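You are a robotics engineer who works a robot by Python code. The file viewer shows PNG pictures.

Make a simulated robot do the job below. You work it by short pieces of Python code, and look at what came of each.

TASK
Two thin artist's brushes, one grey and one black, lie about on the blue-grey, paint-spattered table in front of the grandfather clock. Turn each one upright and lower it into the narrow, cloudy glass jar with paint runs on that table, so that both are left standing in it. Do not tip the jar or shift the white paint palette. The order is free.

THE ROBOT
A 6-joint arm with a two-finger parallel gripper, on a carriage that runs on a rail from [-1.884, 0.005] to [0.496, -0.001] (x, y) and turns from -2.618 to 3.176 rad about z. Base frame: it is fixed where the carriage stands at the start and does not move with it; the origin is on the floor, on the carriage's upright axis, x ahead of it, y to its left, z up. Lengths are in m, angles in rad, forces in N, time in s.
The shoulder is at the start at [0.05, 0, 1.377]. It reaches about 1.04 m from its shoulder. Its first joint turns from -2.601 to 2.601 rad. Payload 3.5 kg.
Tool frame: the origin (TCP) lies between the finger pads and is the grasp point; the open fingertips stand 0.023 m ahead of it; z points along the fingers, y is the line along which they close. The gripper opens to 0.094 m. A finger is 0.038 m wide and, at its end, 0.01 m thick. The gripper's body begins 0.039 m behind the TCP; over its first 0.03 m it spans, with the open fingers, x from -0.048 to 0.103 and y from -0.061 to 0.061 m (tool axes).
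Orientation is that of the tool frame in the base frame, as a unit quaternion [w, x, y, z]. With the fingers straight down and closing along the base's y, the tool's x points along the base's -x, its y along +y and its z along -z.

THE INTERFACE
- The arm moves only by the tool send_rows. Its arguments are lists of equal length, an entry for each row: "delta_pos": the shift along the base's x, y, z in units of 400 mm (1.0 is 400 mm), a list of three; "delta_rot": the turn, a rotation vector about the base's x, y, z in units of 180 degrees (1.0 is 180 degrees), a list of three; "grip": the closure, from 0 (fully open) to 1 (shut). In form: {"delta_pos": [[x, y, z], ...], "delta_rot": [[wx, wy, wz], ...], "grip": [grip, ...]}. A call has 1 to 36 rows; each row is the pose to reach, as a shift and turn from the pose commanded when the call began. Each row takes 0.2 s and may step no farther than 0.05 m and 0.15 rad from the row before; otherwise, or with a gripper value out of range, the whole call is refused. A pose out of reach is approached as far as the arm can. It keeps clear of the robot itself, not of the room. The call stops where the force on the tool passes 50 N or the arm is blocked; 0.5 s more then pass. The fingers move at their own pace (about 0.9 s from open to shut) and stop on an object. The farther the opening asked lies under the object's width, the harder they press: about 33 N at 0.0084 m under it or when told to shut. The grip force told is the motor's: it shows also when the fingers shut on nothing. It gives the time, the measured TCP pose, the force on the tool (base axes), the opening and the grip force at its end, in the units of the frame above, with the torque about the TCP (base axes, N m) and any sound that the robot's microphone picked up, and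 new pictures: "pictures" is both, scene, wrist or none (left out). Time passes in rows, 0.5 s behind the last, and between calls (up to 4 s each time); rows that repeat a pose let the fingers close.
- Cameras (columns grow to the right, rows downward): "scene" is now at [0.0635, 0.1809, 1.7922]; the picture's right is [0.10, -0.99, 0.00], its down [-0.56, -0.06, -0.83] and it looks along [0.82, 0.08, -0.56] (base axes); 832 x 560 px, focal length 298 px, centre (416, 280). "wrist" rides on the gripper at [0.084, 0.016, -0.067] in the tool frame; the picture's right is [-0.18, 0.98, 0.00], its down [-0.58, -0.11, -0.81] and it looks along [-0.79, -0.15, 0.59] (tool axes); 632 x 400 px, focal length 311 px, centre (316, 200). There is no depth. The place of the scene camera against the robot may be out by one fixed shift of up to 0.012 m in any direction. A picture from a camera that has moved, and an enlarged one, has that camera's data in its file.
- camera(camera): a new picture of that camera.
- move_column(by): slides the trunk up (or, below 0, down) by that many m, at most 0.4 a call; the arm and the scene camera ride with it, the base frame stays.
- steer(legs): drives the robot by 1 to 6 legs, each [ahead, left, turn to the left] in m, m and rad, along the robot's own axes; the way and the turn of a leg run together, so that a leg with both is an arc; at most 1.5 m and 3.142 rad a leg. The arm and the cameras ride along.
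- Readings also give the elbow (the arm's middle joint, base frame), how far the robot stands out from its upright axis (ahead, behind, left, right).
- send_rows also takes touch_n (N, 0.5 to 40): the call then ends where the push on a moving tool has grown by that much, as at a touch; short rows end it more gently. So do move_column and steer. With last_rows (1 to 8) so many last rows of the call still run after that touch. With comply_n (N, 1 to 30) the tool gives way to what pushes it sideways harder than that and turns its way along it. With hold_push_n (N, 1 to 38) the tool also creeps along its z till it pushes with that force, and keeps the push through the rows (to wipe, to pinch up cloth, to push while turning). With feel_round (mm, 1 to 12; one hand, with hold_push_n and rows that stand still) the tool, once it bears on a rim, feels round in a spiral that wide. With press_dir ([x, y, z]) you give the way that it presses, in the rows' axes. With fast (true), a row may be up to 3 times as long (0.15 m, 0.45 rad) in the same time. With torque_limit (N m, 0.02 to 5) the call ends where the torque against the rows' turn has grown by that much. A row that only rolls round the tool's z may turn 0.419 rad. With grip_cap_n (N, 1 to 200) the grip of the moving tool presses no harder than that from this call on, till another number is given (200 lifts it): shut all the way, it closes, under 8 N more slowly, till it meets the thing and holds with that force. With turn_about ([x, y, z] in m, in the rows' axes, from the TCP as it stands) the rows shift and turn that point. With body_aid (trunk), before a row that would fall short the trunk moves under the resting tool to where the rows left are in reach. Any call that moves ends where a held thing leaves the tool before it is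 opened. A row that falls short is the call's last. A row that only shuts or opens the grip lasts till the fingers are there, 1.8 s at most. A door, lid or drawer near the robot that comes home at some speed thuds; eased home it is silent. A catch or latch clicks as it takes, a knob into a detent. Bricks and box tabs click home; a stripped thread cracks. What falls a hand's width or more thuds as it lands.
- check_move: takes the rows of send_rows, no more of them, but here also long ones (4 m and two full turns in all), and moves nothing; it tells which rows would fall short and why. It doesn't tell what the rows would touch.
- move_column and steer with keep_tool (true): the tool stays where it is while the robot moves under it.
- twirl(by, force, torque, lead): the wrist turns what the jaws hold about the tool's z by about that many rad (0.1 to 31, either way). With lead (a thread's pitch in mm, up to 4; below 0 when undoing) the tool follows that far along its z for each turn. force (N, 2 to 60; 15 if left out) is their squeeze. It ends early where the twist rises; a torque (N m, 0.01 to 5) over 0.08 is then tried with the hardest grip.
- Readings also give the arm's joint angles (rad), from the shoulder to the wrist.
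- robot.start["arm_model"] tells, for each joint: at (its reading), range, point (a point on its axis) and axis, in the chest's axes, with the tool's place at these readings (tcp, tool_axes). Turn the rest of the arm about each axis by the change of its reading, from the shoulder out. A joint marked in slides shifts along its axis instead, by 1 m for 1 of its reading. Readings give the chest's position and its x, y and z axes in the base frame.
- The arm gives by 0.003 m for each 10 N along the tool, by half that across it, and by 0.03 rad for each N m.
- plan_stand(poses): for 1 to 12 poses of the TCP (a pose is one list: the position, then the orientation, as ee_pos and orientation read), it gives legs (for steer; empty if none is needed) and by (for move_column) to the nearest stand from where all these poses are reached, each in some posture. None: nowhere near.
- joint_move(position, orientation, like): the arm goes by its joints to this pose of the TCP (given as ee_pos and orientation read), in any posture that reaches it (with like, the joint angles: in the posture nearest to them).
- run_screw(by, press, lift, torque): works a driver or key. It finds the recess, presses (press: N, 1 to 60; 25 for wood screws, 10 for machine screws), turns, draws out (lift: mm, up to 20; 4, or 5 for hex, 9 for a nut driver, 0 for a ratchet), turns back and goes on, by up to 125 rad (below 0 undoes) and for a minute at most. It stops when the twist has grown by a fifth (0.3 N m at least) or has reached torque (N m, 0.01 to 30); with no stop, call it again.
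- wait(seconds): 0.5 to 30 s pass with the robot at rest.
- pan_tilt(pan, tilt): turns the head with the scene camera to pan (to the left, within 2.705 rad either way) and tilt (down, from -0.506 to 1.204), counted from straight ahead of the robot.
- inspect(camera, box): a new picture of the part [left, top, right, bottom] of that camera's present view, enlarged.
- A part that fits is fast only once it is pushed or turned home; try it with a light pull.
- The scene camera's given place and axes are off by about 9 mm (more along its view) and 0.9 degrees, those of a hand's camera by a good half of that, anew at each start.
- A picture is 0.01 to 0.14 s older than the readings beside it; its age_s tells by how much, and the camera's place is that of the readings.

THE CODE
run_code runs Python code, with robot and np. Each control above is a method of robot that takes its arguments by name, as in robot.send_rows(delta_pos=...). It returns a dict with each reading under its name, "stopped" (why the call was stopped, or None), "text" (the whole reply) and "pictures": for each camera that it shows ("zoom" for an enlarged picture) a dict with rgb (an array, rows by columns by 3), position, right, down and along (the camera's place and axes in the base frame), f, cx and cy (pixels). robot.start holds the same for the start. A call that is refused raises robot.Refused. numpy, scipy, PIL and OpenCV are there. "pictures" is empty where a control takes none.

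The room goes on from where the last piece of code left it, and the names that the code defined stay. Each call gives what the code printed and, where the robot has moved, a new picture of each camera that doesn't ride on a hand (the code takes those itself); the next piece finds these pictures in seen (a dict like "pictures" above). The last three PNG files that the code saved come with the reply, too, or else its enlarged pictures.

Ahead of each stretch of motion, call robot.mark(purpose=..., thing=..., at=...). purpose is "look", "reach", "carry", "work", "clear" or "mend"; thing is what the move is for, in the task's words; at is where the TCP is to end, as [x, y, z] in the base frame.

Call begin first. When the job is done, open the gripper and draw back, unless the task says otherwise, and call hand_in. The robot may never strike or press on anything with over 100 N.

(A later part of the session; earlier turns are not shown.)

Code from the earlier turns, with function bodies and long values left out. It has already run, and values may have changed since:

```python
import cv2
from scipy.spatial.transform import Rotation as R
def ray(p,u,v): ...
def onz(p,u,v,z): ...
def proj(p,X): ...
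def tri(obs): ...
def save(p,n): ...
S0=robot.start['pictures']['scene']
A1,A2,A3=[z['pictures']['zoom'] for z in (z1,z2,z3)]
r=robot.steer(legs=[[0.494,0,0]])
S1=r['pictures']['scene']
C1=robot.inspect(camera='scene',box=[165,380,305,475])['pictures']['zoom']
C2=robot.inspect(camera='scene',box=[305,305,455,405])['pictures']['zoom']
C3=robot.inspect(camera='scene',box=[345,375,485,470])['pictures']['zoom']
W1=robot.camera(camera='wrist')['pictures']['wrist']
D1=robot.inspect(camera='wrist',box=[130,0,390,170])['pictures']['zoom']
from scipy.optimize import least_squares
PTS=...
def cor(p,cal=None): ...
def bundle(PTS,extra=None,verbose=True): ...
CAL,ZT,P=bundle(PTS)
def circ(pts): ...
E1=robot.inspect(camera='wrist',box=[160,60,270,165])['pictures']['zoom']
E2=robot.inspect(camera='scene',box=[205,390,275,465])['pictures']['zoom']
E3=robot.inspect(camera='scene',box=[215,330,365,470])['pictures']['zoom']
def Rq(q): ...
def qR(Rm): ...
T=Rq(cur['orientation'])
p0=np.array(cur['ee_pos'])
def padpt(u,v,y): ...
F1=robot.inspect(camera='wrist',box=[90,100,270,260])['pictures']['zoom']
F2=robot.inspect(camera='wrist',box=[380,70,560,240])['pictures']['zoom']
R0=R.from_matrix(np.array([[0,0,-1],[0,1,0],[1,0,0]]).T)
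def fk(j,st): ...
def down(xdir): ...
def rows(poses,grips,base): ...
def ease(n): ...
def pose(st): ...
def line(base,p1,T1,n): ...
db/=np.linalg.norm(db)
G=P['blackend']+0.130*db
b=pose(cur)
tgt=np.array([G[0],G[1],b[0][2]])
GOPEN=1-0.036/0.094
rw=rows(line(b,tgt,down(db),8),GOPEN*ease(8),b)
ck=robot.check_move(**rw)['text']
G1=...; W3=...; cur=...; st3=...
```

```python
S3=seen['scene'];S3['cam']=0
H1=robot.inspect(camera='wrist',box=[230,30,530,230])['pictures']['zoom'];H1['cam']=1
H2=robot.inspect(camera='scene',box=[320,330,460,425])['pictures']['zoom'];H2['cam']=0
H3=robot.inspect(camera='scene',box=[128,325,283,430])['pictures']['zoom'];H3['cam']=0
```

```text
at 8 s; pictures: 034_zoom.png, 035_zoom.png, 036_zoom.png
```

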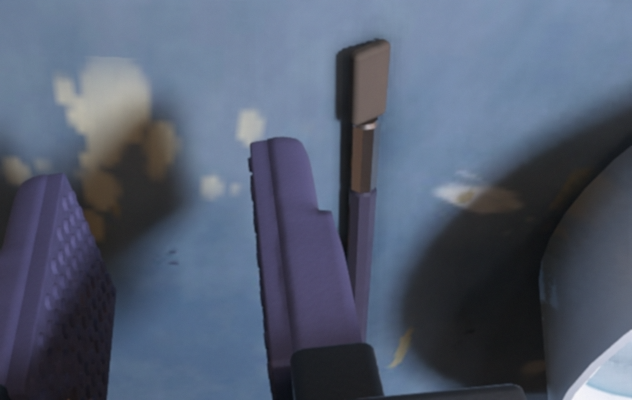

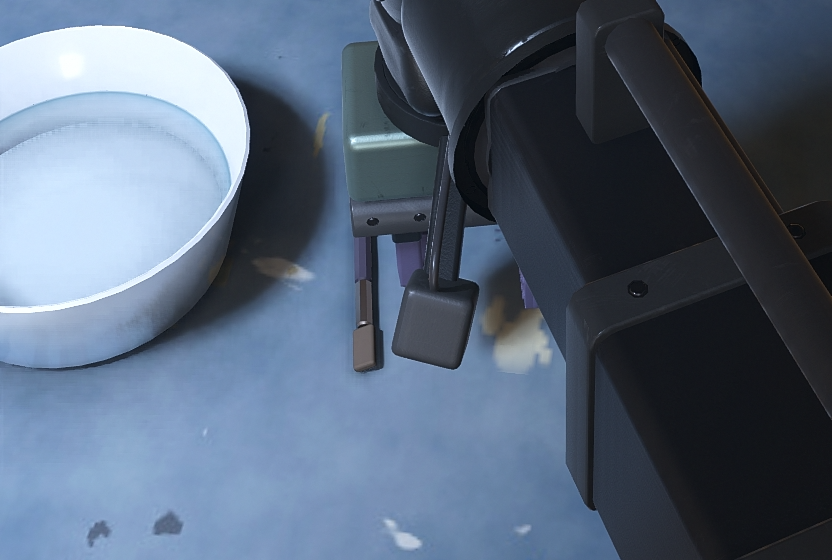

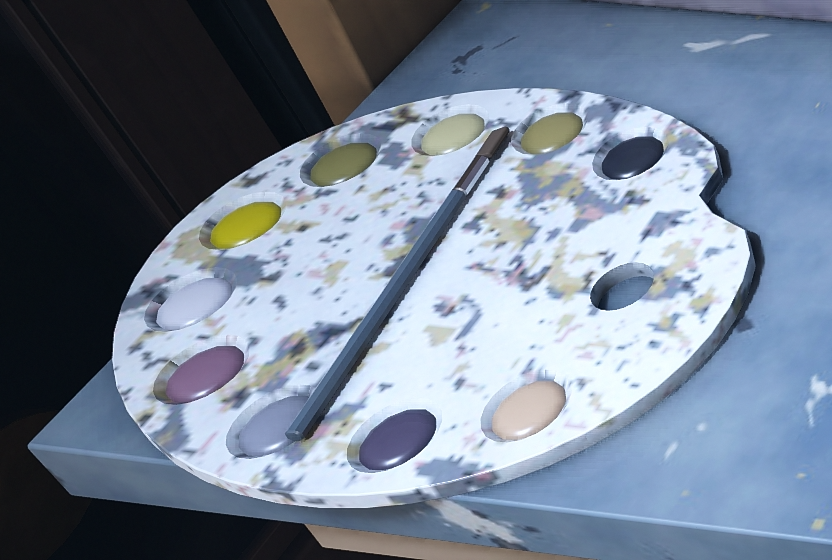

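```python
add=dict(T_spot3=[(H1,250,126)],T_w3=[(W3,100,163),(G1,33,17)],T_spot=[(G1,201,120)],T_dark1=[(H2,168,523)],T_dark2=[(H2,97,533)],T_white=[(H2,402,536)],
T_streak=[(A3,335,307),(C3,206,154),(H1,401,348),(H2,321,133),(G1,301,72)],T_corner=[(H3,28,446)],yellow=[(H3,245,225)],pale=[(H3,453,134)],greyend=[(H3,295,436)],greytip=[(H3,502,128)],greyfer=[(H3,462,192)],
jarrim=[(G1,432,249)],pink=[(G1,394,201)],blackend=[(G1,234,78)],newtip=[(H1,371,44),(H2,364,370)],newfer=[(H1,363,191),(H2,364,280)],T_dd=[(C3,360,261),(H1,173,263),(H2,497,240)])
for k,v in add.items(): PTS[k]=PTS.get(k,[])+v
CAL,ZT,P=bundle(PTS)
for u,v in [(371,43),(363,190)]: print(onz(cor(H1),u,v,ZT+0.004))
for u,v in [(375,200),(367,330)]: print('right edge',onz(cor(H1),u,v,ZT+0.004))
for u,v in [(364,370),(364,280),(363,240)]: print(onz(cor(H2),u,v,ZT+0.004))
I1=robot.inspect(camera='wrist',box=[200,40,460,210])['pictures']['zoom'];I1['cam']=1
im=I1['rgb'].copy();p,T=pose(cur)
for y in (-0.01785,0.01785):
    q=proj(cor(I1),p+T.apply([[0.019,y,-0.02],[0.019,y,0.023],[-0.019,y,0.023],[-0.019,y,-0.02]]))
    cv2.polylines(im,[q.round().astype(np.int32)],False,(255,0,0),1)
save(im,'i1.png')
```

```text
rms 0.4537161521193466 max 3.519879199326742 cal [[ 0.008   0.0149 -0.0024 -0.0073 -0.0073 -0.0076]
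 [ 0.0026 -0.0002 -0.0029  0.0011 -0.0022  0.0064]] table 0.8904710109390107 0.00430165682325637
T_corner [0.8756 0.8861 0.8905] [0.0034 0.0036 0.0043]
yellow [0.9933 0.8765 0.8985] [0.0039 0.0041 0.0051]
T_dark1 [0.9089 0.3694 0.8906] [0.0032 0.0032 0.0043]
T_dark2 [0.9025 0.3956 0.8905] [0.0031 0.0032 0.0043]
T_white [0.9148 0.2776 0.8905] [0.0031 0.0032 0.0043]
T_spot [1.1663 0.263  0.8905] [0.0032 0.0032 0.0043]
T_spot2 [1.0271 0.2151 0.8905] [0.0032 0.0033 0.0043]
T_spot3 [1.0097 0.2817 0.8905] [0.0031 0.0031 0.0043]
T_w2 [0.9403 0.5075 0.8905] [0.0033 0.0033 0.0043]
T_w3 [1.0726 0.1179 0.8901] [0.0032 0.0032 0.0043]
T_w4 [1.3425 0.442  0.8905] [0.0037 0.0033 0.0043]
blackend [1.1188 0.2942 0.8931] [0.0034 0.0033 0.005 ]
blackfer [0.9899 0.2637 0.8936] [0.0034 0.0033 0.005 ]
blacktip [0.9472 0.2535 0.8927] [0.0036 0.0035 0.0053]
greytip [1.0613 0.7821 0.9061] [0.0049 0.005  0.0063]
greyfer [1.0225 0.7784 0.9023] [0.0065 0.0074 0.0092]
greyend [0.8868 0.7594 0.9034] [0.0039 0.0044 0.0057]
pale [1.0604 0.8129 0.8988] [0.0049 0.0051 0.0064]
pink [1.2075 0.4658 0.961 ] [0.0036 0.0033 0.005 ]
olive [1.1897 0.4944 0.9719] [0.0048 0.0033 0.0056]
orange [1.1903 0.5163 0.9873] [0.0048 0.0033 0.0055]
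jarrim [1.2253 0.4987 1.011 ] [0.0047 0.0039 0.0056]
jarbot [1.2255 0.4997 0.8922] [0.0075 0.0044 0.0086]
T_streak [1.1116 0.3561 0.8904] [0.0031 0.0032 0.0043]
newtip [0.9853 0.308  0.8915] [0.005  0.0037 0.0084]
newfer [1.0256 0.3159 0.897 ] [0.0072 0.0042 0.0091]
T_dd [1.061  0.2618 0.8906] [0.0037 0.0031 0.0043]
[0.9836 0.307  0.8945]
[1.0273 0.3169 0.8945]
right edge [1.0309 0.3215 0.8945]
right edge [1.0944 0.3365 0.8945]
[0.9829 0.307  0.8945]
[1.0276 0.3164 0.8945]
[1.0488 0.3214 0.8945]
at 8 s; pictures: i1.png
```

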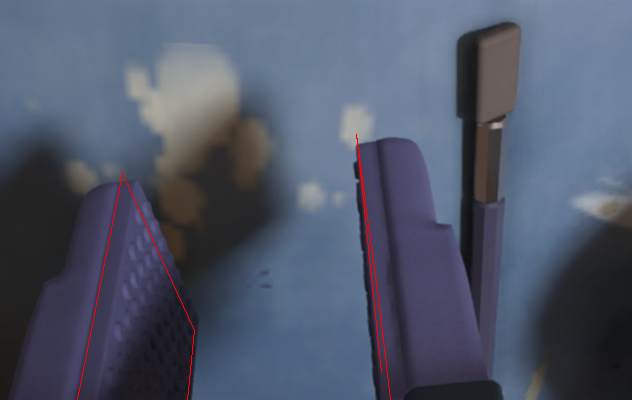

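```python
rimobs=[(A2,557,314),(A2,672,238),(A2,775,300),(A2,660,377),(D1,346,290),(D1,490,171),(D1,630,275),(D1,490,396),(H2,250,130),(H2,100,26),(H2,15,313),(H2,150,277),(W3,499,248),(W3,560,276),(W3,600,160),(W3,530,205),(G1,346,40),(G1,420,114),(G1,560,28)]
def rimfit(obs,x0):
    def f(x): return [np.linalg.norm(onz(cor(p),u,v,x[2])[:2]-x[:2])-x[3] for p,u,v in obs]
    s=least_squares(f,x0,loss='soft_l1',f_scale=0.001);return s.x,np.round(s.fun*1000,1)
BW,e=rimfit(rimobs,[1.034,0.447,0.95,0.08]);print(BW,e)
p,T=pose(cur)
for n,o in dict(s1=[(W3,458,258),(H2,373,221)],s2=[(W3,375,265),(H2,420,216)],railc=[(W3,485,224),(H2,354,236)],railtop=[(W3,513,309),(H2,351,202)]).items():
    X,e=tri([(cor(a),u,v) for a,u,v in o]);print(n,T.inv().apply(X-p),e)
J=robot.inspect(camera='scene',box=[345,290,465,400])['pictures']['zoom'];J['cam']=0
im=J['rgb'].copy()
def box(im,pic,p,T,lo,hi,col):
    import itertools
    c=np.array(list(itertools.product(*zip(lo,hi))));q=proj(cor(pic),p+T.apply(c)).round().astype(int)
    for i in range(8):
        for k in (1,2,4):
            if not i&k: cv2.line(im,tuple(map(int,q[i])),tuple(map(int,q[i|k])),col,1)
box(im,J,p,T,[-0.048,-0.061,-0.069],[0.03,0.061,-0.039],(255,0,0))
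box(im,J,p,T,[-0.019,0.018,-0.03],[0.019,0.028,0.023],(0,255,0))
save(im,'j.png')
```

```text
[1.0331 0.4468 0.9511 0.0795] [ 0.6 -0.5  0.2  1.4 -0.4  0.  -0.1  0.4  0.8  0.2 -0.1  0.2  0.4 -0.5
 -1.6 -1.2  0.1  0.4 -0.9]
s1 [ 0.0175  0.038  -0.0382] [array([-0.5,  0.3]), array([-0.2,  0.2])]
s2 [ 0.0168  0.0201 -0.0379] [array([-0.2,  0. ]), array([0., 0.])]
railc [ 0.0177  0.0457 -0.0307] [array([-0.9,  0.8]), array([-0.4,  0.5])]
railtop [ 0.0169  0.0454 -0.0495] [array([-0.1,  0.1]), array([0.1, 0. ])]
at 8 s; pictures: j.png
```

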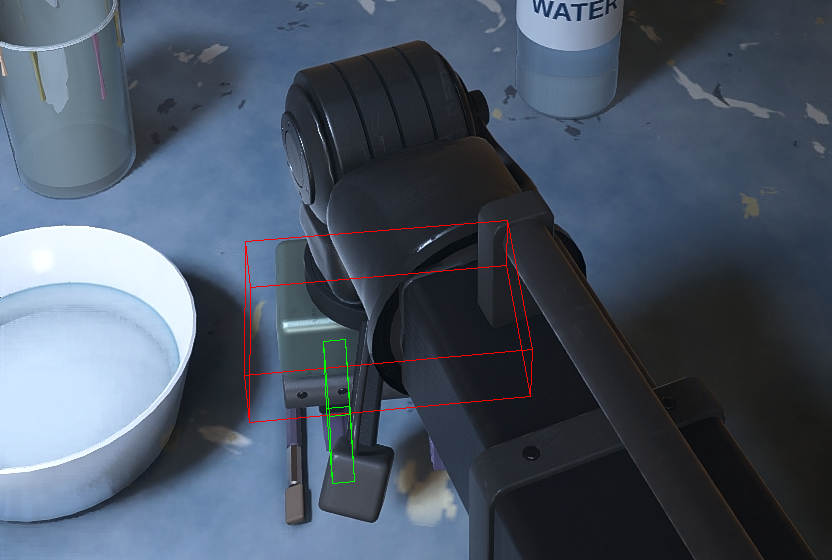

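```python
def toolcam(pic,st,shift=0):
    p,T=pose(st);q=cor(pic);q['position']=T.inv().apply(q['position']-p)+np.array([0,shift,0])
    for k in ('right','down','along'): q[k]=T.inv().apply(q[k])
    return q
F1['cam']=F2['cam']=1
print('L near',tri([(toolcam(F1,r,0.029),333,68),(toolcam(I1,st3),138,181)]))
print('L far',tri([(toolcam(F1,r,0.029),427,207),(toolcam(I1,st3),198,320)]))
print('R near',tri([(toolcam(F2,r,-0.029),214,44),(toolcam(I1,st3),357,143)]))
db=-np.array([np.cos(0.230),np.sin(0.230),0]);Tg=down(db)
G=np.array([1.0273,0.3167,0])+0.001*db-0.006*Tg.apply([0,1,0])
b=pose(cur);tgt=np.array([G[0],G[1],b[0][2]])
print(tgt,'bowl in tool',Tg.inv().apply(BW[:3]-tgt))
rw=rows(line(b,tgt,Tg,4),[GOPEN]*4,b)
ck=robot.check_move(**rw)['text'];print(ck)
if 'short' not in ck:
    robot.mark(purpose='reach',thing='black brush',at=[G[0],G[1],ZT+0.024])
    cur=robot.send_rows(**rw,pictures='wrist');print(cur['text'])
    W4=cur['pictures']['wrist'];W4['cam']=1;save(W4,'w4.png');st4=cur
    K1=robot.inspect(camera='wrist',box=[200,40,460,210])['pictures']['zoom'];K1['cam']=1;save(K1,'k1.png')
```

```text
L near (array([ 0.0128, -0.0184,  0.0293]), [array([0.5, 2. ]), array([-0.4, -1.9])])
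L far (array([-0.0239, -0.0189,  0.0301]), [array([0.2, 1. ]), array([-0.2, -0.9])])
R near (array([0.011 , 0.0176, 0.0318]), [array([0.1, 0.6]), array([-0.1, -0.5])])
[1.0277 0.3106 0.9696] bowl in tool [-0.0363  0.1313  0.0185]
every row is in reach
t: 9.3
ee_pos: [1.0282, 0.3115, 0.9691]
orientation: [0.003, -0.116, 0.993, 0.0]
ft_force: [0.7, 0.3, -0.1]
ft_torque: [0.01, 0.04, -0.02]
opening: 0.0357
grip_force: 0.2
joint angles: [-0.567, 0.0, 0.091, 0.091, -0.003, -1.566, 0.339]
elbow: [0.9425, 0.2547, 1.1422]
joints allow a turn about the tool's z of: [2.618, -3.316]
trunk travel left (down, up): [-0.667, 0.303]
robot x, y, heading: [0.4925, -0.0026, 0.004]
stands out: [0.591, 2.585, 0.365, 0.218]
chest position: [0.4895, -0.0017, 1.1416]
chest axes: [[1.0, 0.0032, 0.0], [-0.0032, 1.0, 0.0], [0.0, 0.0, 1.0]]
head pan, tilt: [0.099, 0.595]
at 9 s; pictures: scene, w4.png, k1.png
```

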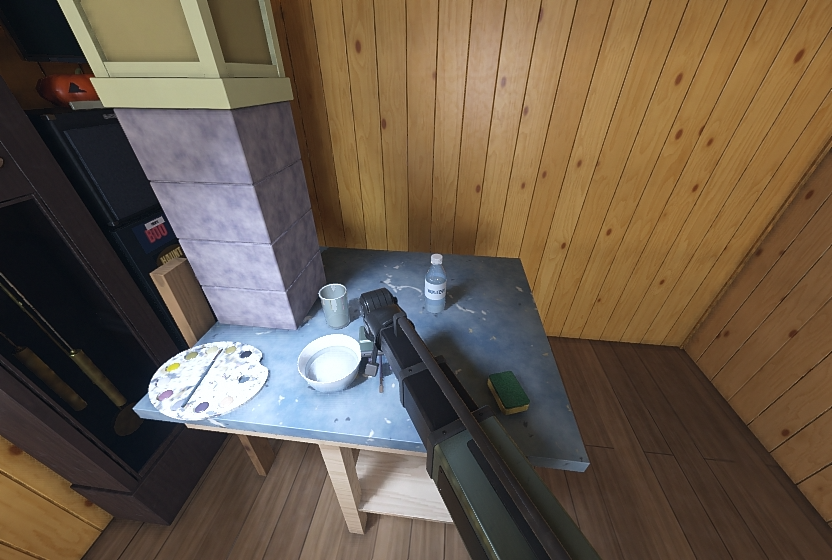

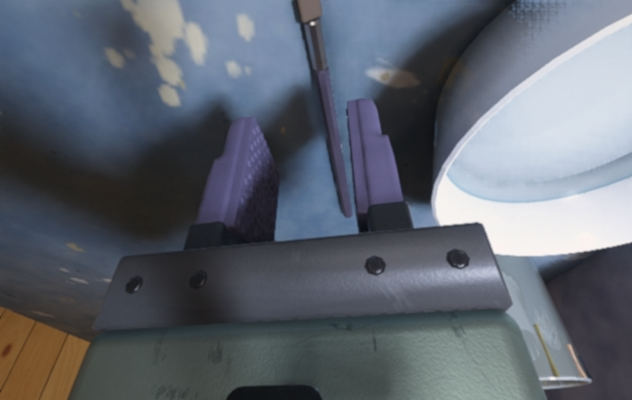

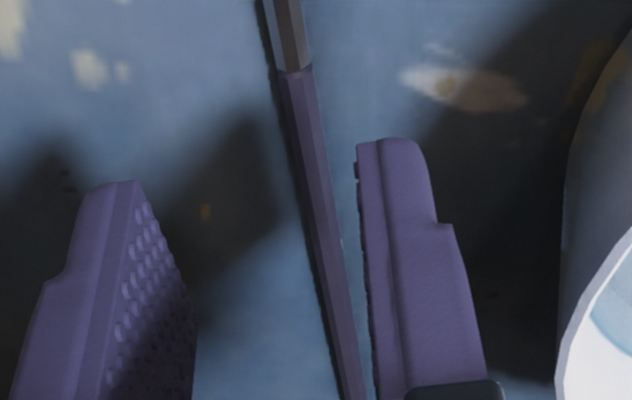

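```python
add=dict(T_spot3=[(W4,246,27)],T_spot2=[(W4,115,58)],T_dd=[(K1,70,189)],newfer=[(K1,295,69)],T_sp5=[(H1,212,187),(K1,89,69)],T_sp6=[(H1,235,188),(K1,122,72)])
for k,v in add.items(): PTS[k]=PTS.get(k,[])+v
def toolcam(pic,st,shift=0,cal=None):
    p,T=pose(st);q=cor(pic,cal);q['position']=T.inv().apply(q['position']-p)+np.array([0,shift,0])
    for k in ('right','down','along'): q[k]=T.inv().apply(q[k])
    return q
def extra(cal,zt,P):
    a,b_,c=toolcam(F1,r,0.029,cal),toolcam(F2,r,-0.029,cal),toolcam(I1,st3,0,cal)
    Ln=tri([(a,333,68),(c,138,181)])[0];Lf=tri([(a,427,207),(c,198,320)])[0];Rn=tri([(b_,214,44),(c,357,143)])[0]
    return [((Ln[2]+Lf[2]+Rn[2])/3-0.023)/0.0005,(Ln[0]+Lf[0])/2/0.0007,(Ln[1]+Rn[1])/2/0.0005]
CAL,ZT,P=bundle(PTS,extra)
BW,e=rimfit(rimobs,BW);print(BW,e)
p,T=pose(cur)
print('bowl in tool',T.inv().apply(BW[:3]-p))
for pic,u,v in [(K1,295,69),(W4,347,215),(W4,311,20)]: print(T.inv().apply(onz(cor(pic),u,v,ZT+0.004)-p))
```

```text
rms 0.4977687954823164 max 2.965714544508248 cal [[ 0.0082  0.0116 -0.0106 -0.0072 -0.0069 -0.0078]
 [ 0.0023  0.0024 -0.0113 -0.0004 -0.0049  0.0057]] table 0.8982001401467478 0.0008685071080174088
T_corner [0.8706 0.8844 0.8982] [0.0016 0.0017 0.001 ]
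yellow [0.9883 0.8749 0.9061] [0.0024 0.0028 0.003 ]
T_dark1 [0.904  0.3684 0.8983] [0.0012 0.001  0.001 ]
T_dark2 [0.8975 0.3947 0.8982] [0.0011 0.001  0.001 ]
T_white [0.9098 0.2766 0.8982] [0.0011 0.001  0.001 ]
T_spot [1.1614 0.2617 0.8982] [0.0014 0.0011 0.001 ]
T_spot2 [1.022  0.2139 0.8982] [0.0009 0.0009 0.001 ]
T_spot3 [1.0046 0.2805 0.8983] [0.0009 0.0006 0.001 ]
T_w2 [0.9353 0.5067 0.8982] [0.0014 0.0012 0.001 ]
T_w3 [1.0676 0.1165 0.8978] [0.0012 0.0012 0.0011]
T_w4 [1.3375 0.4407 0.8982] [0.0022 0.0015 0.001 ]
blackend [1.1144 0.293  0.9002] [0.0021 0.0012 0.0027]
blackfer [0.9853 0.2626 0.9008] [0.0018 0.0012 0.0027]
blacktip [0.9424 0.2525 0.8998] [0.0021 0.0018 0.0031]
greytip [1.0564 0.7808 0.9135] [0.0039 0.0039 0.0047]
greyfer [1.0177 0.7771 0.9096] [0.0057 0.0067 0.0082]
greyend [0.882  0.7582 0.9108] [0.0024 0.0032 0.004 ]
pale [1.0556 0.8116 0.9061] [0.0038 0.0042 0.0049]
pink [1.2039 0.4649 0.9675] [0.0027 0.0015 0.0027]
olive [1.1853 0.4935 0.979 ] [0.004  0.0016 0.0037]
orange [1.186  0.5154 0.9943] [0.004  0.0017 0.0036]
jarrim [1.2218 0.4979 1.0173] [0.0041 0.0026 0.0038]
jarbot [1.2207 0.4985 0.8997] [0.0069 0.0031 0.0075]
T_streak [1.1066 0.3548 0.8981] [0.0012 0.0009 0.001 ]
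newtip [0.9797 0.3066 0.9   ] [0.0039 0.0023 0.0071]
newfer [1.0206 0.315  0.9041] [0.0015 0.0007 0.002 ]
T_dd [1.0582 0.2607 0.8983] [0.0012 0.0007 0.001 ]
T_sp5 [1.0256 0.2713 0.8983] [0.001  0.0007 0.001 ]
T_sp6 [1.026  0.2783 0.8983] [0.001  0.0007 0.001 ]
[1.0287 0.4459 0.958  0.0795] [ 0.3 -0.3  0.3  1.1 -0.5  0.2  0.1  0.5  0.7  0.1 -0.1  0.2  0.1 -0.6
 -1.6 -1.5  0.5  0.4 -1.6]
bowl in tool [-0.0314  0.1307  0.0112]
[0.006  0.0051 0.0669]
[-0.1272  0.003   0.0677]
[0.0295 0.005  0.0667]
at 9 s; pictures: none, as the robot has not moved
```

```python
robot.mark(purpose='reach',thing='black brush',at=[1.028,0.3115,ZT+0.024])
cur=robot.move_column(by=float(ZT+0.024-0.9693),touch_n=3);print(cur['text'])
W5=robot.camera(camera='wrist')['pictures']['wrist'];W5['cam']=1;save(W5,'w5.png');st5=cur
K2=robot.inspect(camera='wrist',box=[200,40,460,210])['pictures']['zoom'];K2['cam']=1;save(K2,'k2.png')
K3=robot.inspect(camera='scene',box=[310,310,450,405])['pictures']['zoom'];K3['cam']=0;save(K3,'k3.png')
```

```text
t: 13.0
ee_pos: [1.0282, 0.3107, 0.9234]
orientation: [0.003, -0.116, 0.993, 0.001]
ft_force: [-0.3, 0.7, 2.0]
ft_torque: [-0.01, 0.02, 0.03]
opening: 0.0357
grip_force: 0.1
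joint angles: [-0.567, 0.0, 0.089, 0.089, -0.002, -1.566, 0.339]
elbow: [0.9438, 0.2583, 1.0948]
trunk travel left (down, up): [-0.62, 0.35]
robot x, y, heading: [0.4925, -0.0026, 0.004]
stands out: [0.59, 2.585, 0.364, 0.219]
chest position: [0.4894, -0.0012, 1.0946]
chest axes: [[1.0, 0.0032, 0.0001], [-0.0032, 1.0, 0.0], [-0.0001, 0.0, 1.0]]
head pan, tilt: [0.099, 0.595]
stopped: the force on the tool changed by as much as was asked; the commanded pose is now the measured one
at 13 s; pictures: scene, w5.png, k2.png, k3.png
```

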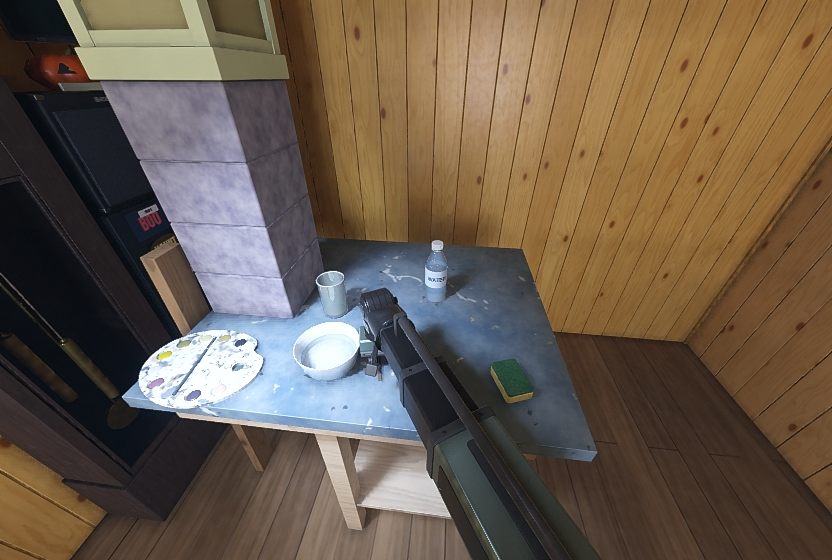

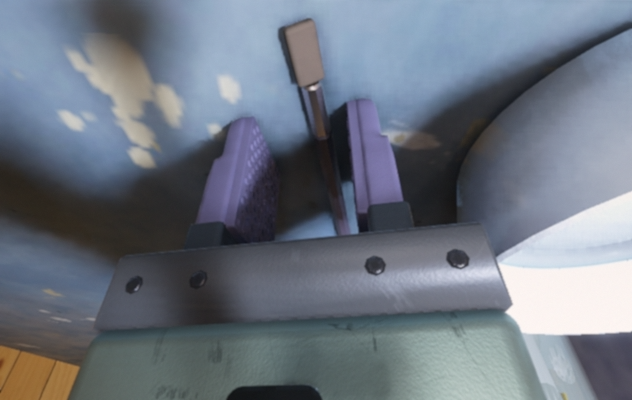

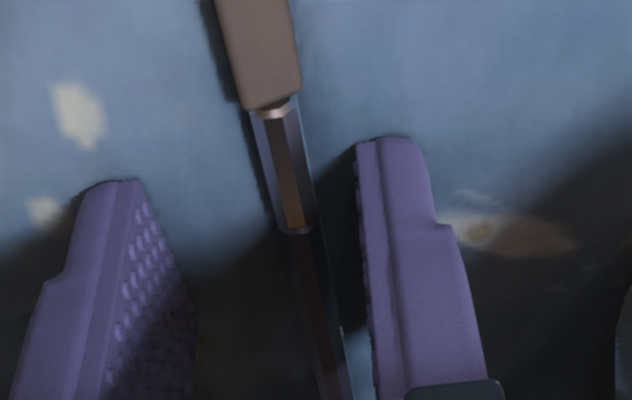

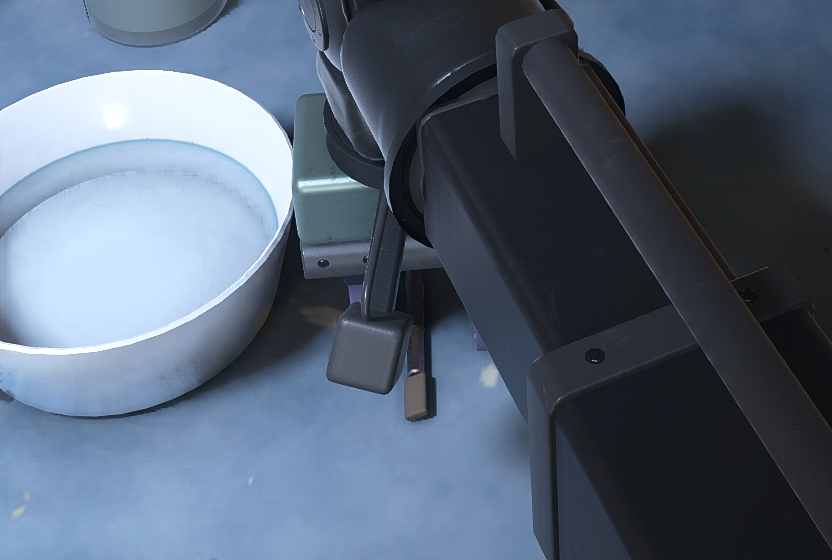

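```python
cur=robot.send_rows(delta_pos=[[0,0,0]],delta_rot=[[0,0,0]],grip=[1.0],grip_cap_n=20,pictures='wrist');print(cur['text'])
save(cur['pictures']['wrist'],'w6a.png')
if 0.003<cur['opening']<0.012 and cur['grip_force']>8:
    robot.mark(purpose='carry',thing='black brush',at=[1.028,0.311,1.043])
    cur=robot.move_column(by=0.12);print(cur['text'])
    W6=robot.camera(camera='wrist')['pictures']['wrist'];W6['cam']=1;save(W6,'w6.png');st6=cur
    L1=robot.inspect(camera='scene',box=[300,285,450,400])['pictures']['zoom'];L1['cam']=0;save(L1,'l1.png')
```

```text
t: 14.5
ee_pos: [1.0281, 0.3107, 0.9234]
orientation: [0.001, -0.116, 0.993, 0.001]
ft_force: [-0.3, 0.0, -0.4]
mean force: [-0.09, 0.08, 0.39]
ft_torque: [0.0, 0.04, -0.01]
opening: 0.0063
grip_force: 28.3
joint angles: [-0.565, 0.0, 0.089, 0.089, 0.0, -1.567, 0.339]
elbow: [0.9438, 0.2583, 1.0948]
joints allow a turn about the tool's z of: [2.618, -3.316]
trunk travel left (down, up): [-0.62, 0.35]
robot x, y, heading: [0.4925, -0.0026, 0.004]
stands out: [0.59, 2.585, 0.364, 0.218]
chest position: [0.4895, -0.0012, 1.0947]
chest axes: [[1.0, 0.0032, 0.0], [-0.0032, 1.0, 0.0], [0.0, 0.0, 1.0]]
head pan, tilt: [0.099, 0.595]
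t: 16.4
ee_pos: [1.0275, 0.3118, 1.0437]
orientation: [0.001, -0.116, 0.993, 0.001]
ft_force: [-0.4, -0.8, -0.2]
ft_torque: [-0.01, 0.02, 0.02]
opening: 0.0063
grip_force: 27.9
joint angles: [-0.565, 0.0, 0.089, 0.089, 0.0, -1.567, 0.337]
elbow: [0.9444, 0.2591, 1.2151]
trunk travel left (down, up): [-0.74, 0.23]
robot x, y, heading: [0.4925, -0.0026, 0.004]
stands out: [0.59, 2.585, 0.364, 0.218]
chest position: [0.4896, -0.0004, 1.2156]
chest axes: [[1.0, 0.0032, 0.0], [-0.0032, 1.0, 0.0], [0.0, 0.0, 1.0]]
head pan, tilt: [0.099, 0.595]
at 16 s; pictures: scene, w6a.png, w6.png, l1.png
```

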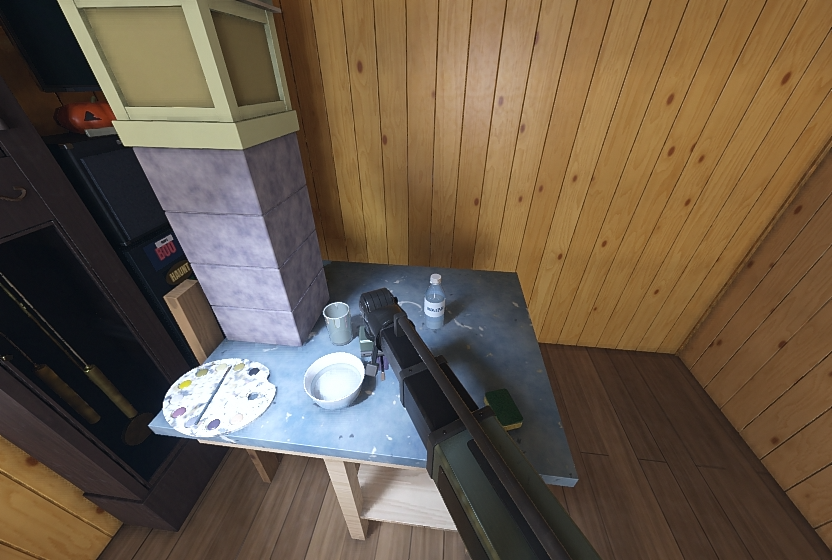

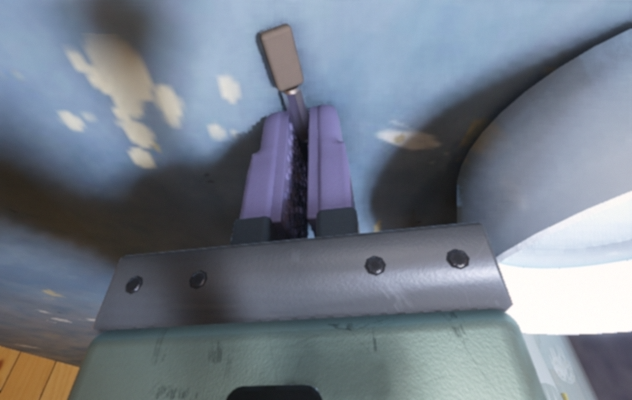

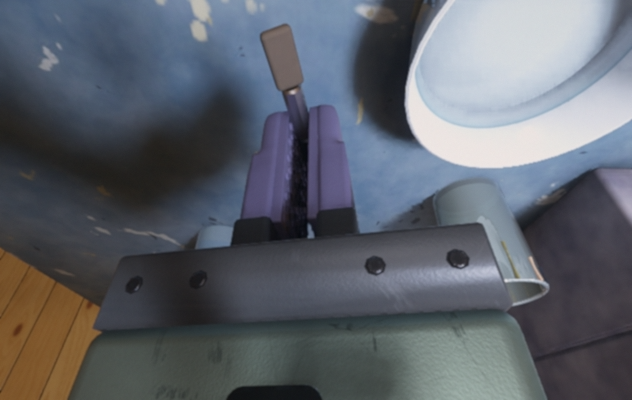

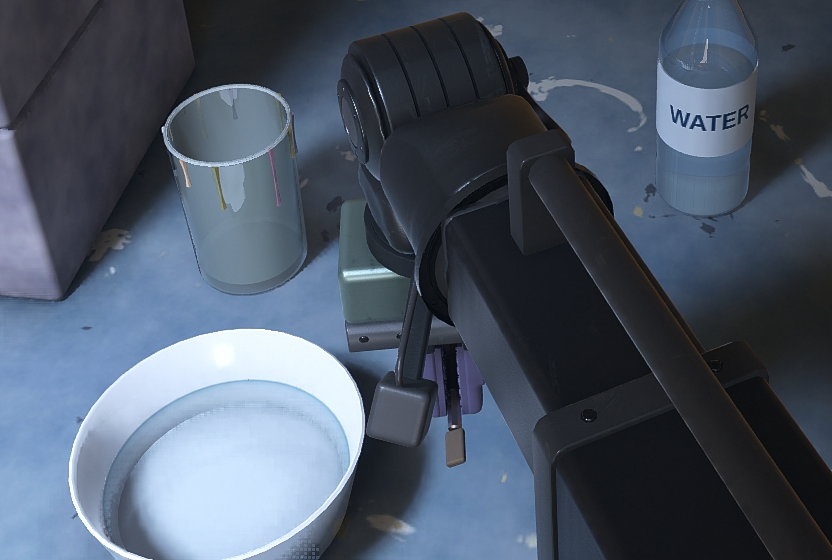

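```python
add=dict(pink=[(L1,279,205)],olive=[(L1,225,208)],orange=[(L1,188,187)],jarrim=[(L1,229,124)],T_spot3=[(W5,229,89)],T_spot2=[(W5,71,121)],T_w3=[(W6,49,58)])
for k,v in add.items(): PTS[k]=PTS.get(k,[])+v
extra2=lambda cal,zt,P: extra(cal,zt,P)+[(zt-0.9002)/0.0007]
CAL,ZT,P=bundle(PTS,extra2,False);print(ZT,CAL,P['jarrim'],P['jarbot'])
jarobs=[(C2,147,240),(C2,221,184),(C2,280,222),(C2,205,282),(A2,599,95),(A2,653,64),(A2,701,88),(A2,647,118),(L1,164,130),(L1,235,84),(L1,293,118),(L1,222,166),(G1,389,258),(G1,476,241),(G1,425,274),(G1,440,223),(W6,550,289),(W6,520,304),(W6,525,278)]
JR,e=rimfit(jarobs,[1.222,0.498,1.018,0.04]);print('jar',JR,e)
def inplane(pic,st,u,v):
    o,d=ray(toolcam(pic,st),u,v);return o-d*o[1]/d[1]
print('tip',inplane(W6,st6,274,29),'neck',inplane(W6,st6,292,92),tri([(toolcam(W6,st6),274,29),(toolcam(L1,st6),456,463)]))
def ik(p,T,st,sg=-1,j7near=0):
    C=R.from_matrix(np.array(st['chest axes']).T);c=np.array(st['chest position'])
    W=C.inv().apply(p-T.apply([0,0,0.172])-c)-[0.05,0,0]
    az=np.arctan2(W[1],W[0]);L=np.hypot(W[0],W[1])
    M=((C*R.from_euler('z',az)).inv()*T*R0.inv())
    a,b_,c_=M.as_euler('XYX')
    c_=(c_-j7near+np.pi)%(2*np.pi)-np.pi+j7near
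    return np.array([-az,0,(L-0.4)/2,(L-0.4)/2,a,-b_,c_]),W[2]
def upright(az,pitch,roll=0): return R.from_euler('z',az)*R.from_euler('y',pitch)*R.from_euler('x',np.pi+roll)*R0
FOOT=np.array([-0.127,0,0.019])
AZ=0.53;sv=np.array([np.cos(AZ),np.sin(AZ),0]);tv=np.array([-sv[1],sv[0],0])
T1=upright(AZ,np.radians(10))
p1=JR[:3]-0.012*sv-T1.apply(FOOT)
j1,dz=ik(p1,T1,cur,j7near=-3);p1[2]-=dz
j0,dz0=ik(*pose(cur),cur);print(j0,dz0,j1,p1,'foot',p1+T1.apply(FOOT))
def jpath(j0,j1,n,st,lead=0.0):
    b=pose(st);off=b[0]-fk(j0,st)[0];out=[]
    for s in ease(n):
        j=j0+(j1-j0)*s
        j[5]=j0[5]+(j1[5]-j0[5])*(s+lead*s*(1-s))
        p,T=fk(j,st);out.append((p+off*np.array([1-s,1-s,1]),T))
    return out
def steps(b,ps):
    a=[b]+ps
    return max(np.linalg.norm(a[i+1][0]-a[i][0]) for i in range(len(ps))),max((a[i+1][1]*a[i][1].inv()).magnitude() for i in range(len(ps)))
b=pose(cur);ps=jpath(j0,j1,32,cur,0.2);print(steps(b,ps))
for p,T in ps[1::3]: print(p,'foot',p+T.apply(FOOT),'cam',p+T.apply([0.103,0.016,-0.08]))
rw=rows(ps,[1]*len(ps),b);print(robot.check_move(**rw)['text'])
```

```text
0.8990307846250415 [[ 0.0081  0.0114 -0.0107 -0.0069 -0.0069 -0.0075]
 [ 0.0022  0.0026 -0.0116 -0.0011 -0.0045  0.0062]] [1.2217 0.4977 1.0184] [1.2207 0.4986 0.9005]
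jar [1.2211 0.497  1.0196 0.0409] [-0.4  0.  -0.5 -0.5  0.6 -1.3 -0.2  0.6 -0.5  0.  -0.2 -0.3  0.1 -1.
  2.   0.9 -0.6  2.1  0.9]
tip [0.0519 0.     0.0107] neck [0.0326 0.     0.0098] (array([ 0.0474, -0.0022,  0.0214]), [array([ 0.3, -0.6]), array([ 0.3, -0.3])])
[-0.5655  0.      0.0893  0.0893  0.0009 -1.5681  0.3361] 9.931166064869323e-05 [-0.6539  0.      0.1334  0.1334 -0.6233 -0.2155 -2.5072] [1.2136 0.4926 1.1857] foot [1.2108 0.491  1.0574]
(np.float64(0.012648411205252478), 0.1416801500014365)
[1.0399 0.3174 1.0441] foot [1.1606 0.3601 1.0334] cam [0.9326 0.2968 1.117 ]
[1.0643 0.3286 1.0469] foot [1.173  0.3968 1.051 ] cam [0.9556 0.2842 1.1059]
[1.093  0.343  1.0538] foot [1.1773 0.4384 1.0707] cam [0.9919 0.2715 1.0977]
[1.1228 0.3601 1.0657] foot [1.1704 0.4777 1.0859] cam [1.0402 0.2636 1.0994]
[1.1506 0.3796 1.0824] foot [1.1561 0.5077 1.0902] cam [1.094  0.266  1.1165]
[1.1739 0.4007 1.1024] foot [1.1431 0.5238 1.0824] cam [1.1429 0.2819 1.1492]
[1.1916 0.4227 1.1237] foot [1.14   0.5261 1.0677] cam [1.1772 0.311  1.1915]
[1.2033 0.4441 1.1441] foot [1.1499 0.5187 1.0542] cam [1.1925 0.3486 1.2337]
[1.2099 0.4638 1.1619] foot [1.1695 0.5075 1.0481] cam [1.1915 0.3879 1.2676]
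[1.2128 0.4804 1.176 ] foot [1.192  0.4976 1.0505] cam [1.1812 0.4225 1.2897]
[1.2136 0.4926 1.1858] foot [1.2108 0.491  1.0575] cam [1.1692 0.4481 1.3012]
would fall short: row 29 (row 29: the arm can't take that pose from this posture; short by 0.008 m and 6.021 rad; another posture of the arm reaches the last pose; with body_aid the robot looks for a place from which the rows are in reach)
at 16 s; pictures: scene
```

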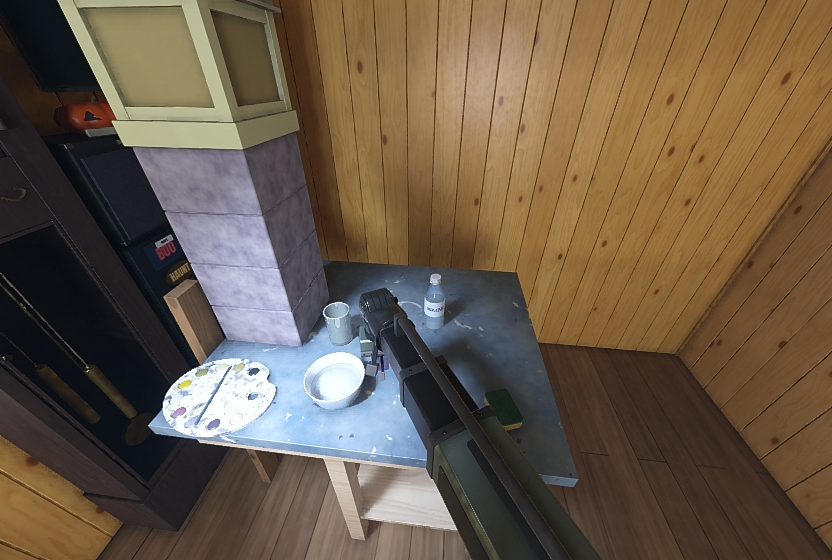

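```python
def rows(poses,grips,base):
    p0,T0=base;rv=[];prev=np.zeros(3)
    for p,T in poses:
        v=(T*T0.inv()).as_rotvec();n=np.linalg.norm(v)
        if n>1e-6:
            v2=v-2*np.pi*v/n
            if np.linalg.norm(v2-prev)<np.linalg.norm(v-prev): v=v2
        rv.append((v/np.pi).tolist());prev=v
    return dict(delta_pos=[((p-p0)/0.4).tolist() for p,T in poses],delta_rot=rv,grip=[float(g) for g in grips])
rw=rows(ps,[1]*len(ps),b);ck=robot.check_move(**rw)['text'];print(ck,rw['delta_rot'][-1])
def snap(cam,box=None,name=None):
    p=robot.camera(camera=cam)['pictures'][cam] if box is None else robot.inspect(camera=cam,box=box)['pictures']['zoom']
    p['cam']=0 if cam=='scene' else 1
    if name: save(p,name)
    return p
if 'short' not in ck:
    robot.mark(purpose='carry',thing='black brush',at=p1.tolist())
    cur=robot.send_rows(**rw);print(cur['text']);st7=cur
    W7=snap('wrist',None,'w7.png');M1=snap('scene',[265,230,425,360],'m1.png')
```

```text
every row is in reach [-0.6447784062189137, -0.2592800389049616, 0.8171427685546062]
t: 23.3
ee_pos: [1.2149, 0.4935, 1.1842]
orientation: [-0.17, 0.739, 0.203, 0.619]
ft_force: [0.1, -0.5, -0.2]
ft_torque: [0.0, 0.0, -0.02]
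opening: 0.0063
grip_force: 27.8
joint angles: [-0.653, 0.0, 0.134, 0.134, -0.59, -0.213, -2.541]
elbow: [0.9883, 0.3473, 1.2141]
joints allow a turn about the tool's z of: [5.585, -0.524]
trunk travel left (down, up): [-0.74, 0.23]
robot x, y, heading: [0.4925, -0.0026, 0.004]
stands out: [0.756, 2.585, 0.517, 0.219]
chest position: [0.4896, -0.0004, 1.2153]
chest axes: [[1.0, 0.0032, 0.0], [-0.0032, 1.0, 0.0], [0.0, 0.0, 1.0]]
head pan, tilt: [0.099, 0.595]
at 23 s; pictures: scene, w7.png, m1.png
```

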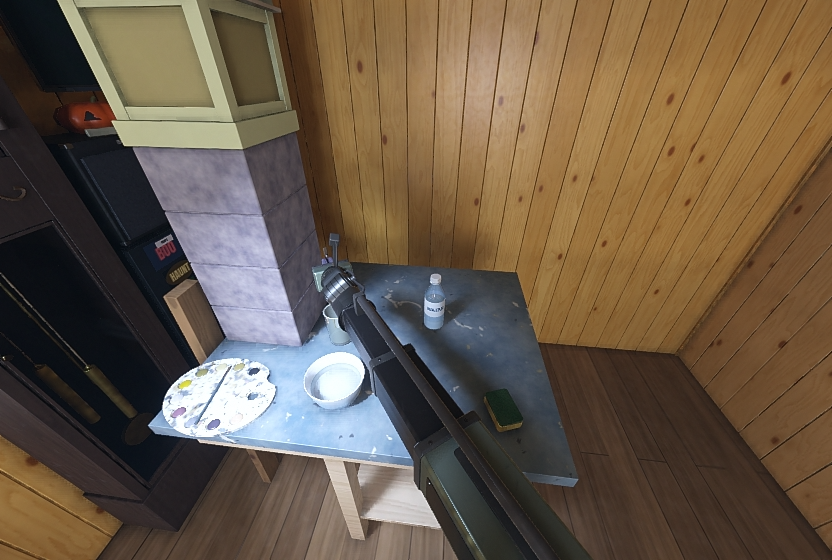

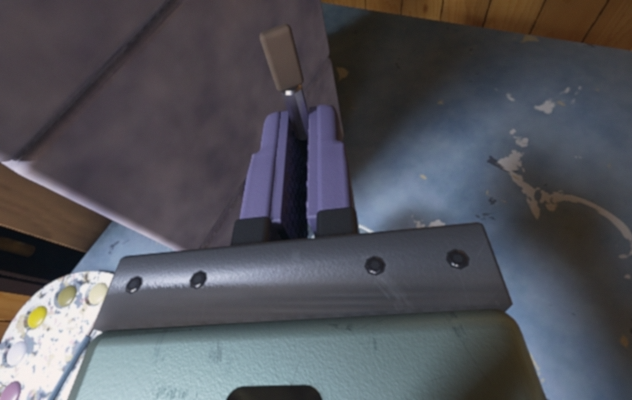

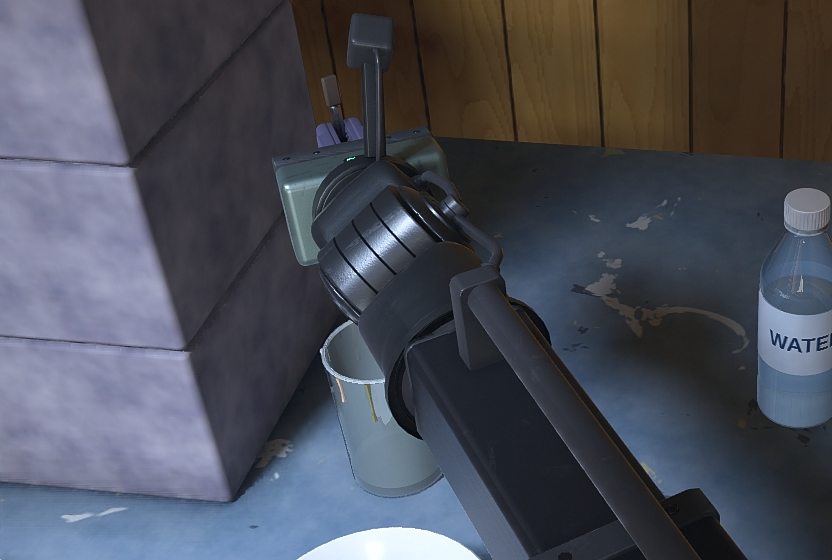

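```python
def overlay(pic,st,name,foot=FOOT):
    im=pic['rgb'].copy();p,T=pose(st);c=cor(pic);a=np.linspace(0,2*np.pi,50)
    ring=JR[:3]+JR[3]*np.c_[np.cos(a),np.sin(a),0*a]
    cv2.polylines(im,[proj(c,ring).round().astype(np.int32)],True,(255,0,0),1)
    cv2.polylines(im,[proj(c,p+T.apply([foot,foot+[0.176,0,0]])).round().astype(np.int32)],False,(0,255,0),1)
    for n in ('T_w4','yellow','pale'): cv2.circle(im,tuple(map(int,proj(c,P[n]).round())),3,(255,0,255),1)
    save(im,name)
overlay(W7,cur,'o1.png');overlay(M1,cur,'o2.png')
p,T=pose(cur);f=p+T.apply(FOOT);print(f,(f-JR[:3])@sv,(f-JR[:3])@tv,T.apply([1,0,0]))
print('tip',tri([(toolcam(W7,st7),274,30),(toolcam(M1,st7),328,76)]))
# jar floor
for z in (0.9,0.905,0.91): print(z,[round(float(np.linalg.norm(onz(cor(pic),u,v,z)[:2]-JR[:2])),4) for pic,u,v in [(L1,245,284),(C2,232,393),(K3,165,32)]])
```

```text
[1.2118 0.4917 1.0558] -0.010707551158162259 7.141069288413589e-05 [0.1507 0.0896 0.9845]
tip (array([0.0539, 0.0016, 0.0089]), [array([1. , 1.6]), array([-0.4, -0.5])])
0.9 [0.0254, 0.0278, 0.0254]
0.905 [0.0301, 0.0317, 0.0315]
0.91 [0.0349, 0.0357, 0.0375]
at 23 s; pictures: o1.png, o2.png
```

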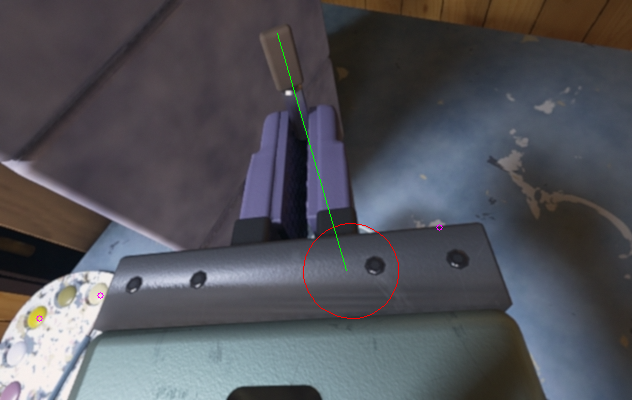

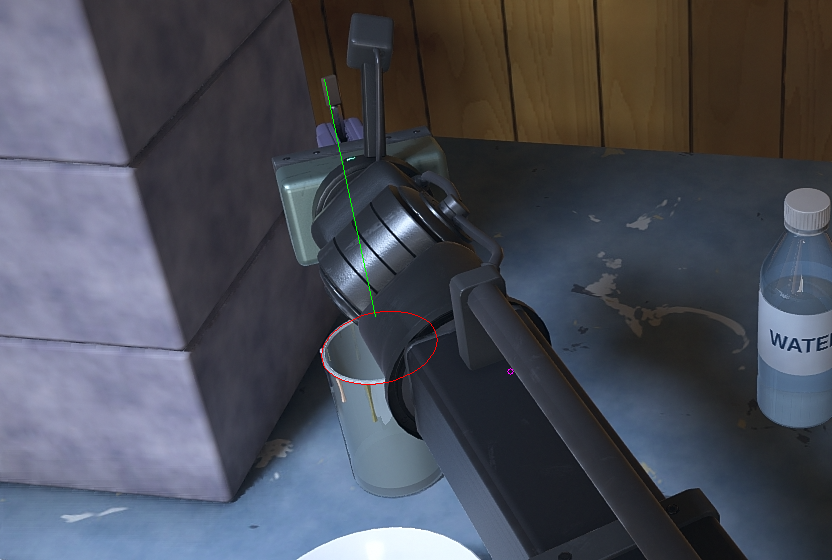

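```python
robot.mark(purpose='carry',thing='black brush',at=[1.215,0.4935,1.067])
cur=robot.move_column(by=-0.1175,touch_n=3);print(cur['text']);st8=cur
W8=snap('wrist',None);M2=snap('scene',[270,235,410,345])
overlay(W8,cur,'o1.png');overlay(M2,cur,'o2.png')
T2=upright(AZ,np.radians(20));p2=JR[:3]-0.025*sv-T2.apply(FOOT)
j2,dz=ik(p2,T2,cur,j7near=-3);p2[2]-=dz
j0,_=ik(*pose(cur),cur,j7near=-3);print(j0,j2,p2,'foot',p2+T2.apply(FOOT))
b=pose(cur);ps=jpath(j0,j2,6,cur);rw=rows(ps,[1]*6,b);print(robot.check_move(**rw)['text'])
for p,T in [b]+ps:
    print([np.round([(x-JR[:3])@sv,(x-JR[:3])@tv,x[2]],4) for x in p+T.apply([FOOT,[-0.019,0,0.023],[-0.019,0,-0.039],[-0.048,0,-0.039]])])
```

```text
t: 31.1
ee_pos: [1.2142, 0.493, 1.0676]
orientation: [-0.171, 0.739, 0.203, 0.619]
ft_force: [-1.1, -0.8, -0.3]
ft_torque: [0.01, -0.05, -0.03]
opening: 0.0063
grip_force: 28.1
joint angles: [-0.653, 0.0, 0.134, 0.134, -0.59, -0.213, -2.539]
elbow: [0.9908, 0.3462, 1.0996]
trunk travel left (down, up): [-0.622, 0.348]
robot x, y, heading: [0.4925, -0.0026, 0.004]
stands out: [0.756, 2.585, 0.517, 0.219]
chest position: [0.4888, -0.0006, 1.0969]
chest axes: [[1.0, 0.0032, 0.0], [-0.0032, 1.0, 0.0], [0.0, 0.0, 1.0]]
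head pan, tilt: [0.099, 0.595]
[-0.6514  0.      0.134   0.134  -0.5811 -0.2109 -2.5487] [-0.6503  0.      0.1422  0.1422 -0.3263 -0.3694 -2.7935] [1.2216 0.4973 1.0381] foot [1.1995 0.4844 0.9122]
every row is in reach
[array([-0.0115,  0.0002,  0.9392]), array([0.0113, 0.0002, 1.0449]), array([-0.0497, -0.0003,  1.0557]), array([-0.0548, -0.0003,  1.0272])]
[array([-0.0127, -0.0006,  0.936 ]), array([ 0.0122, -0.0006,  1.0412]), array([-0.0486, -0.0008,  1.0532]), array([-0.0542, -0.0007,  1.0248])]
[array([-0.0147, -0.0013,  0.9313]), array([ 0.0133, -0.0014,  1.0357]), array([-0.0471, -0.0012,  1.0495]), array([-0.0536, -0.0012,  1.0212])]
[array([-0.0173, -0.0016,  0.9258]), array([ 0.0144, -0.0018,  1.0292]), array([-0.0456, -0.0014,  1.0451]), array([-0.053 , -0.0013,  1.0171])]
[array([-0.0202, -0.0013,  0.9205]), array([ 0.0151, -0.0015,  1.0226]), array([-0.0442, -0.0011,  1.0407]), array([-0.0527, -0.0011,  1.013 ])]
[array([-0.023 , -0.0007,  0.916 ]), array([ 0.0155, -0.0008,  1.017 ]), array([-0.0432, -0.0006,  1.0369]), array([-0.0525, -0.0005,  1.0095])]
[array([-0.025,  0.   ,  0.913]), array([0.0157, 0.    , 1.0131]), array([-0.0426,  0.    ,  1.0344]), array([-0.0525,  0.    ,  1.0071])]
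at 31 s; pictures: scene, o1.png, o2.png
```

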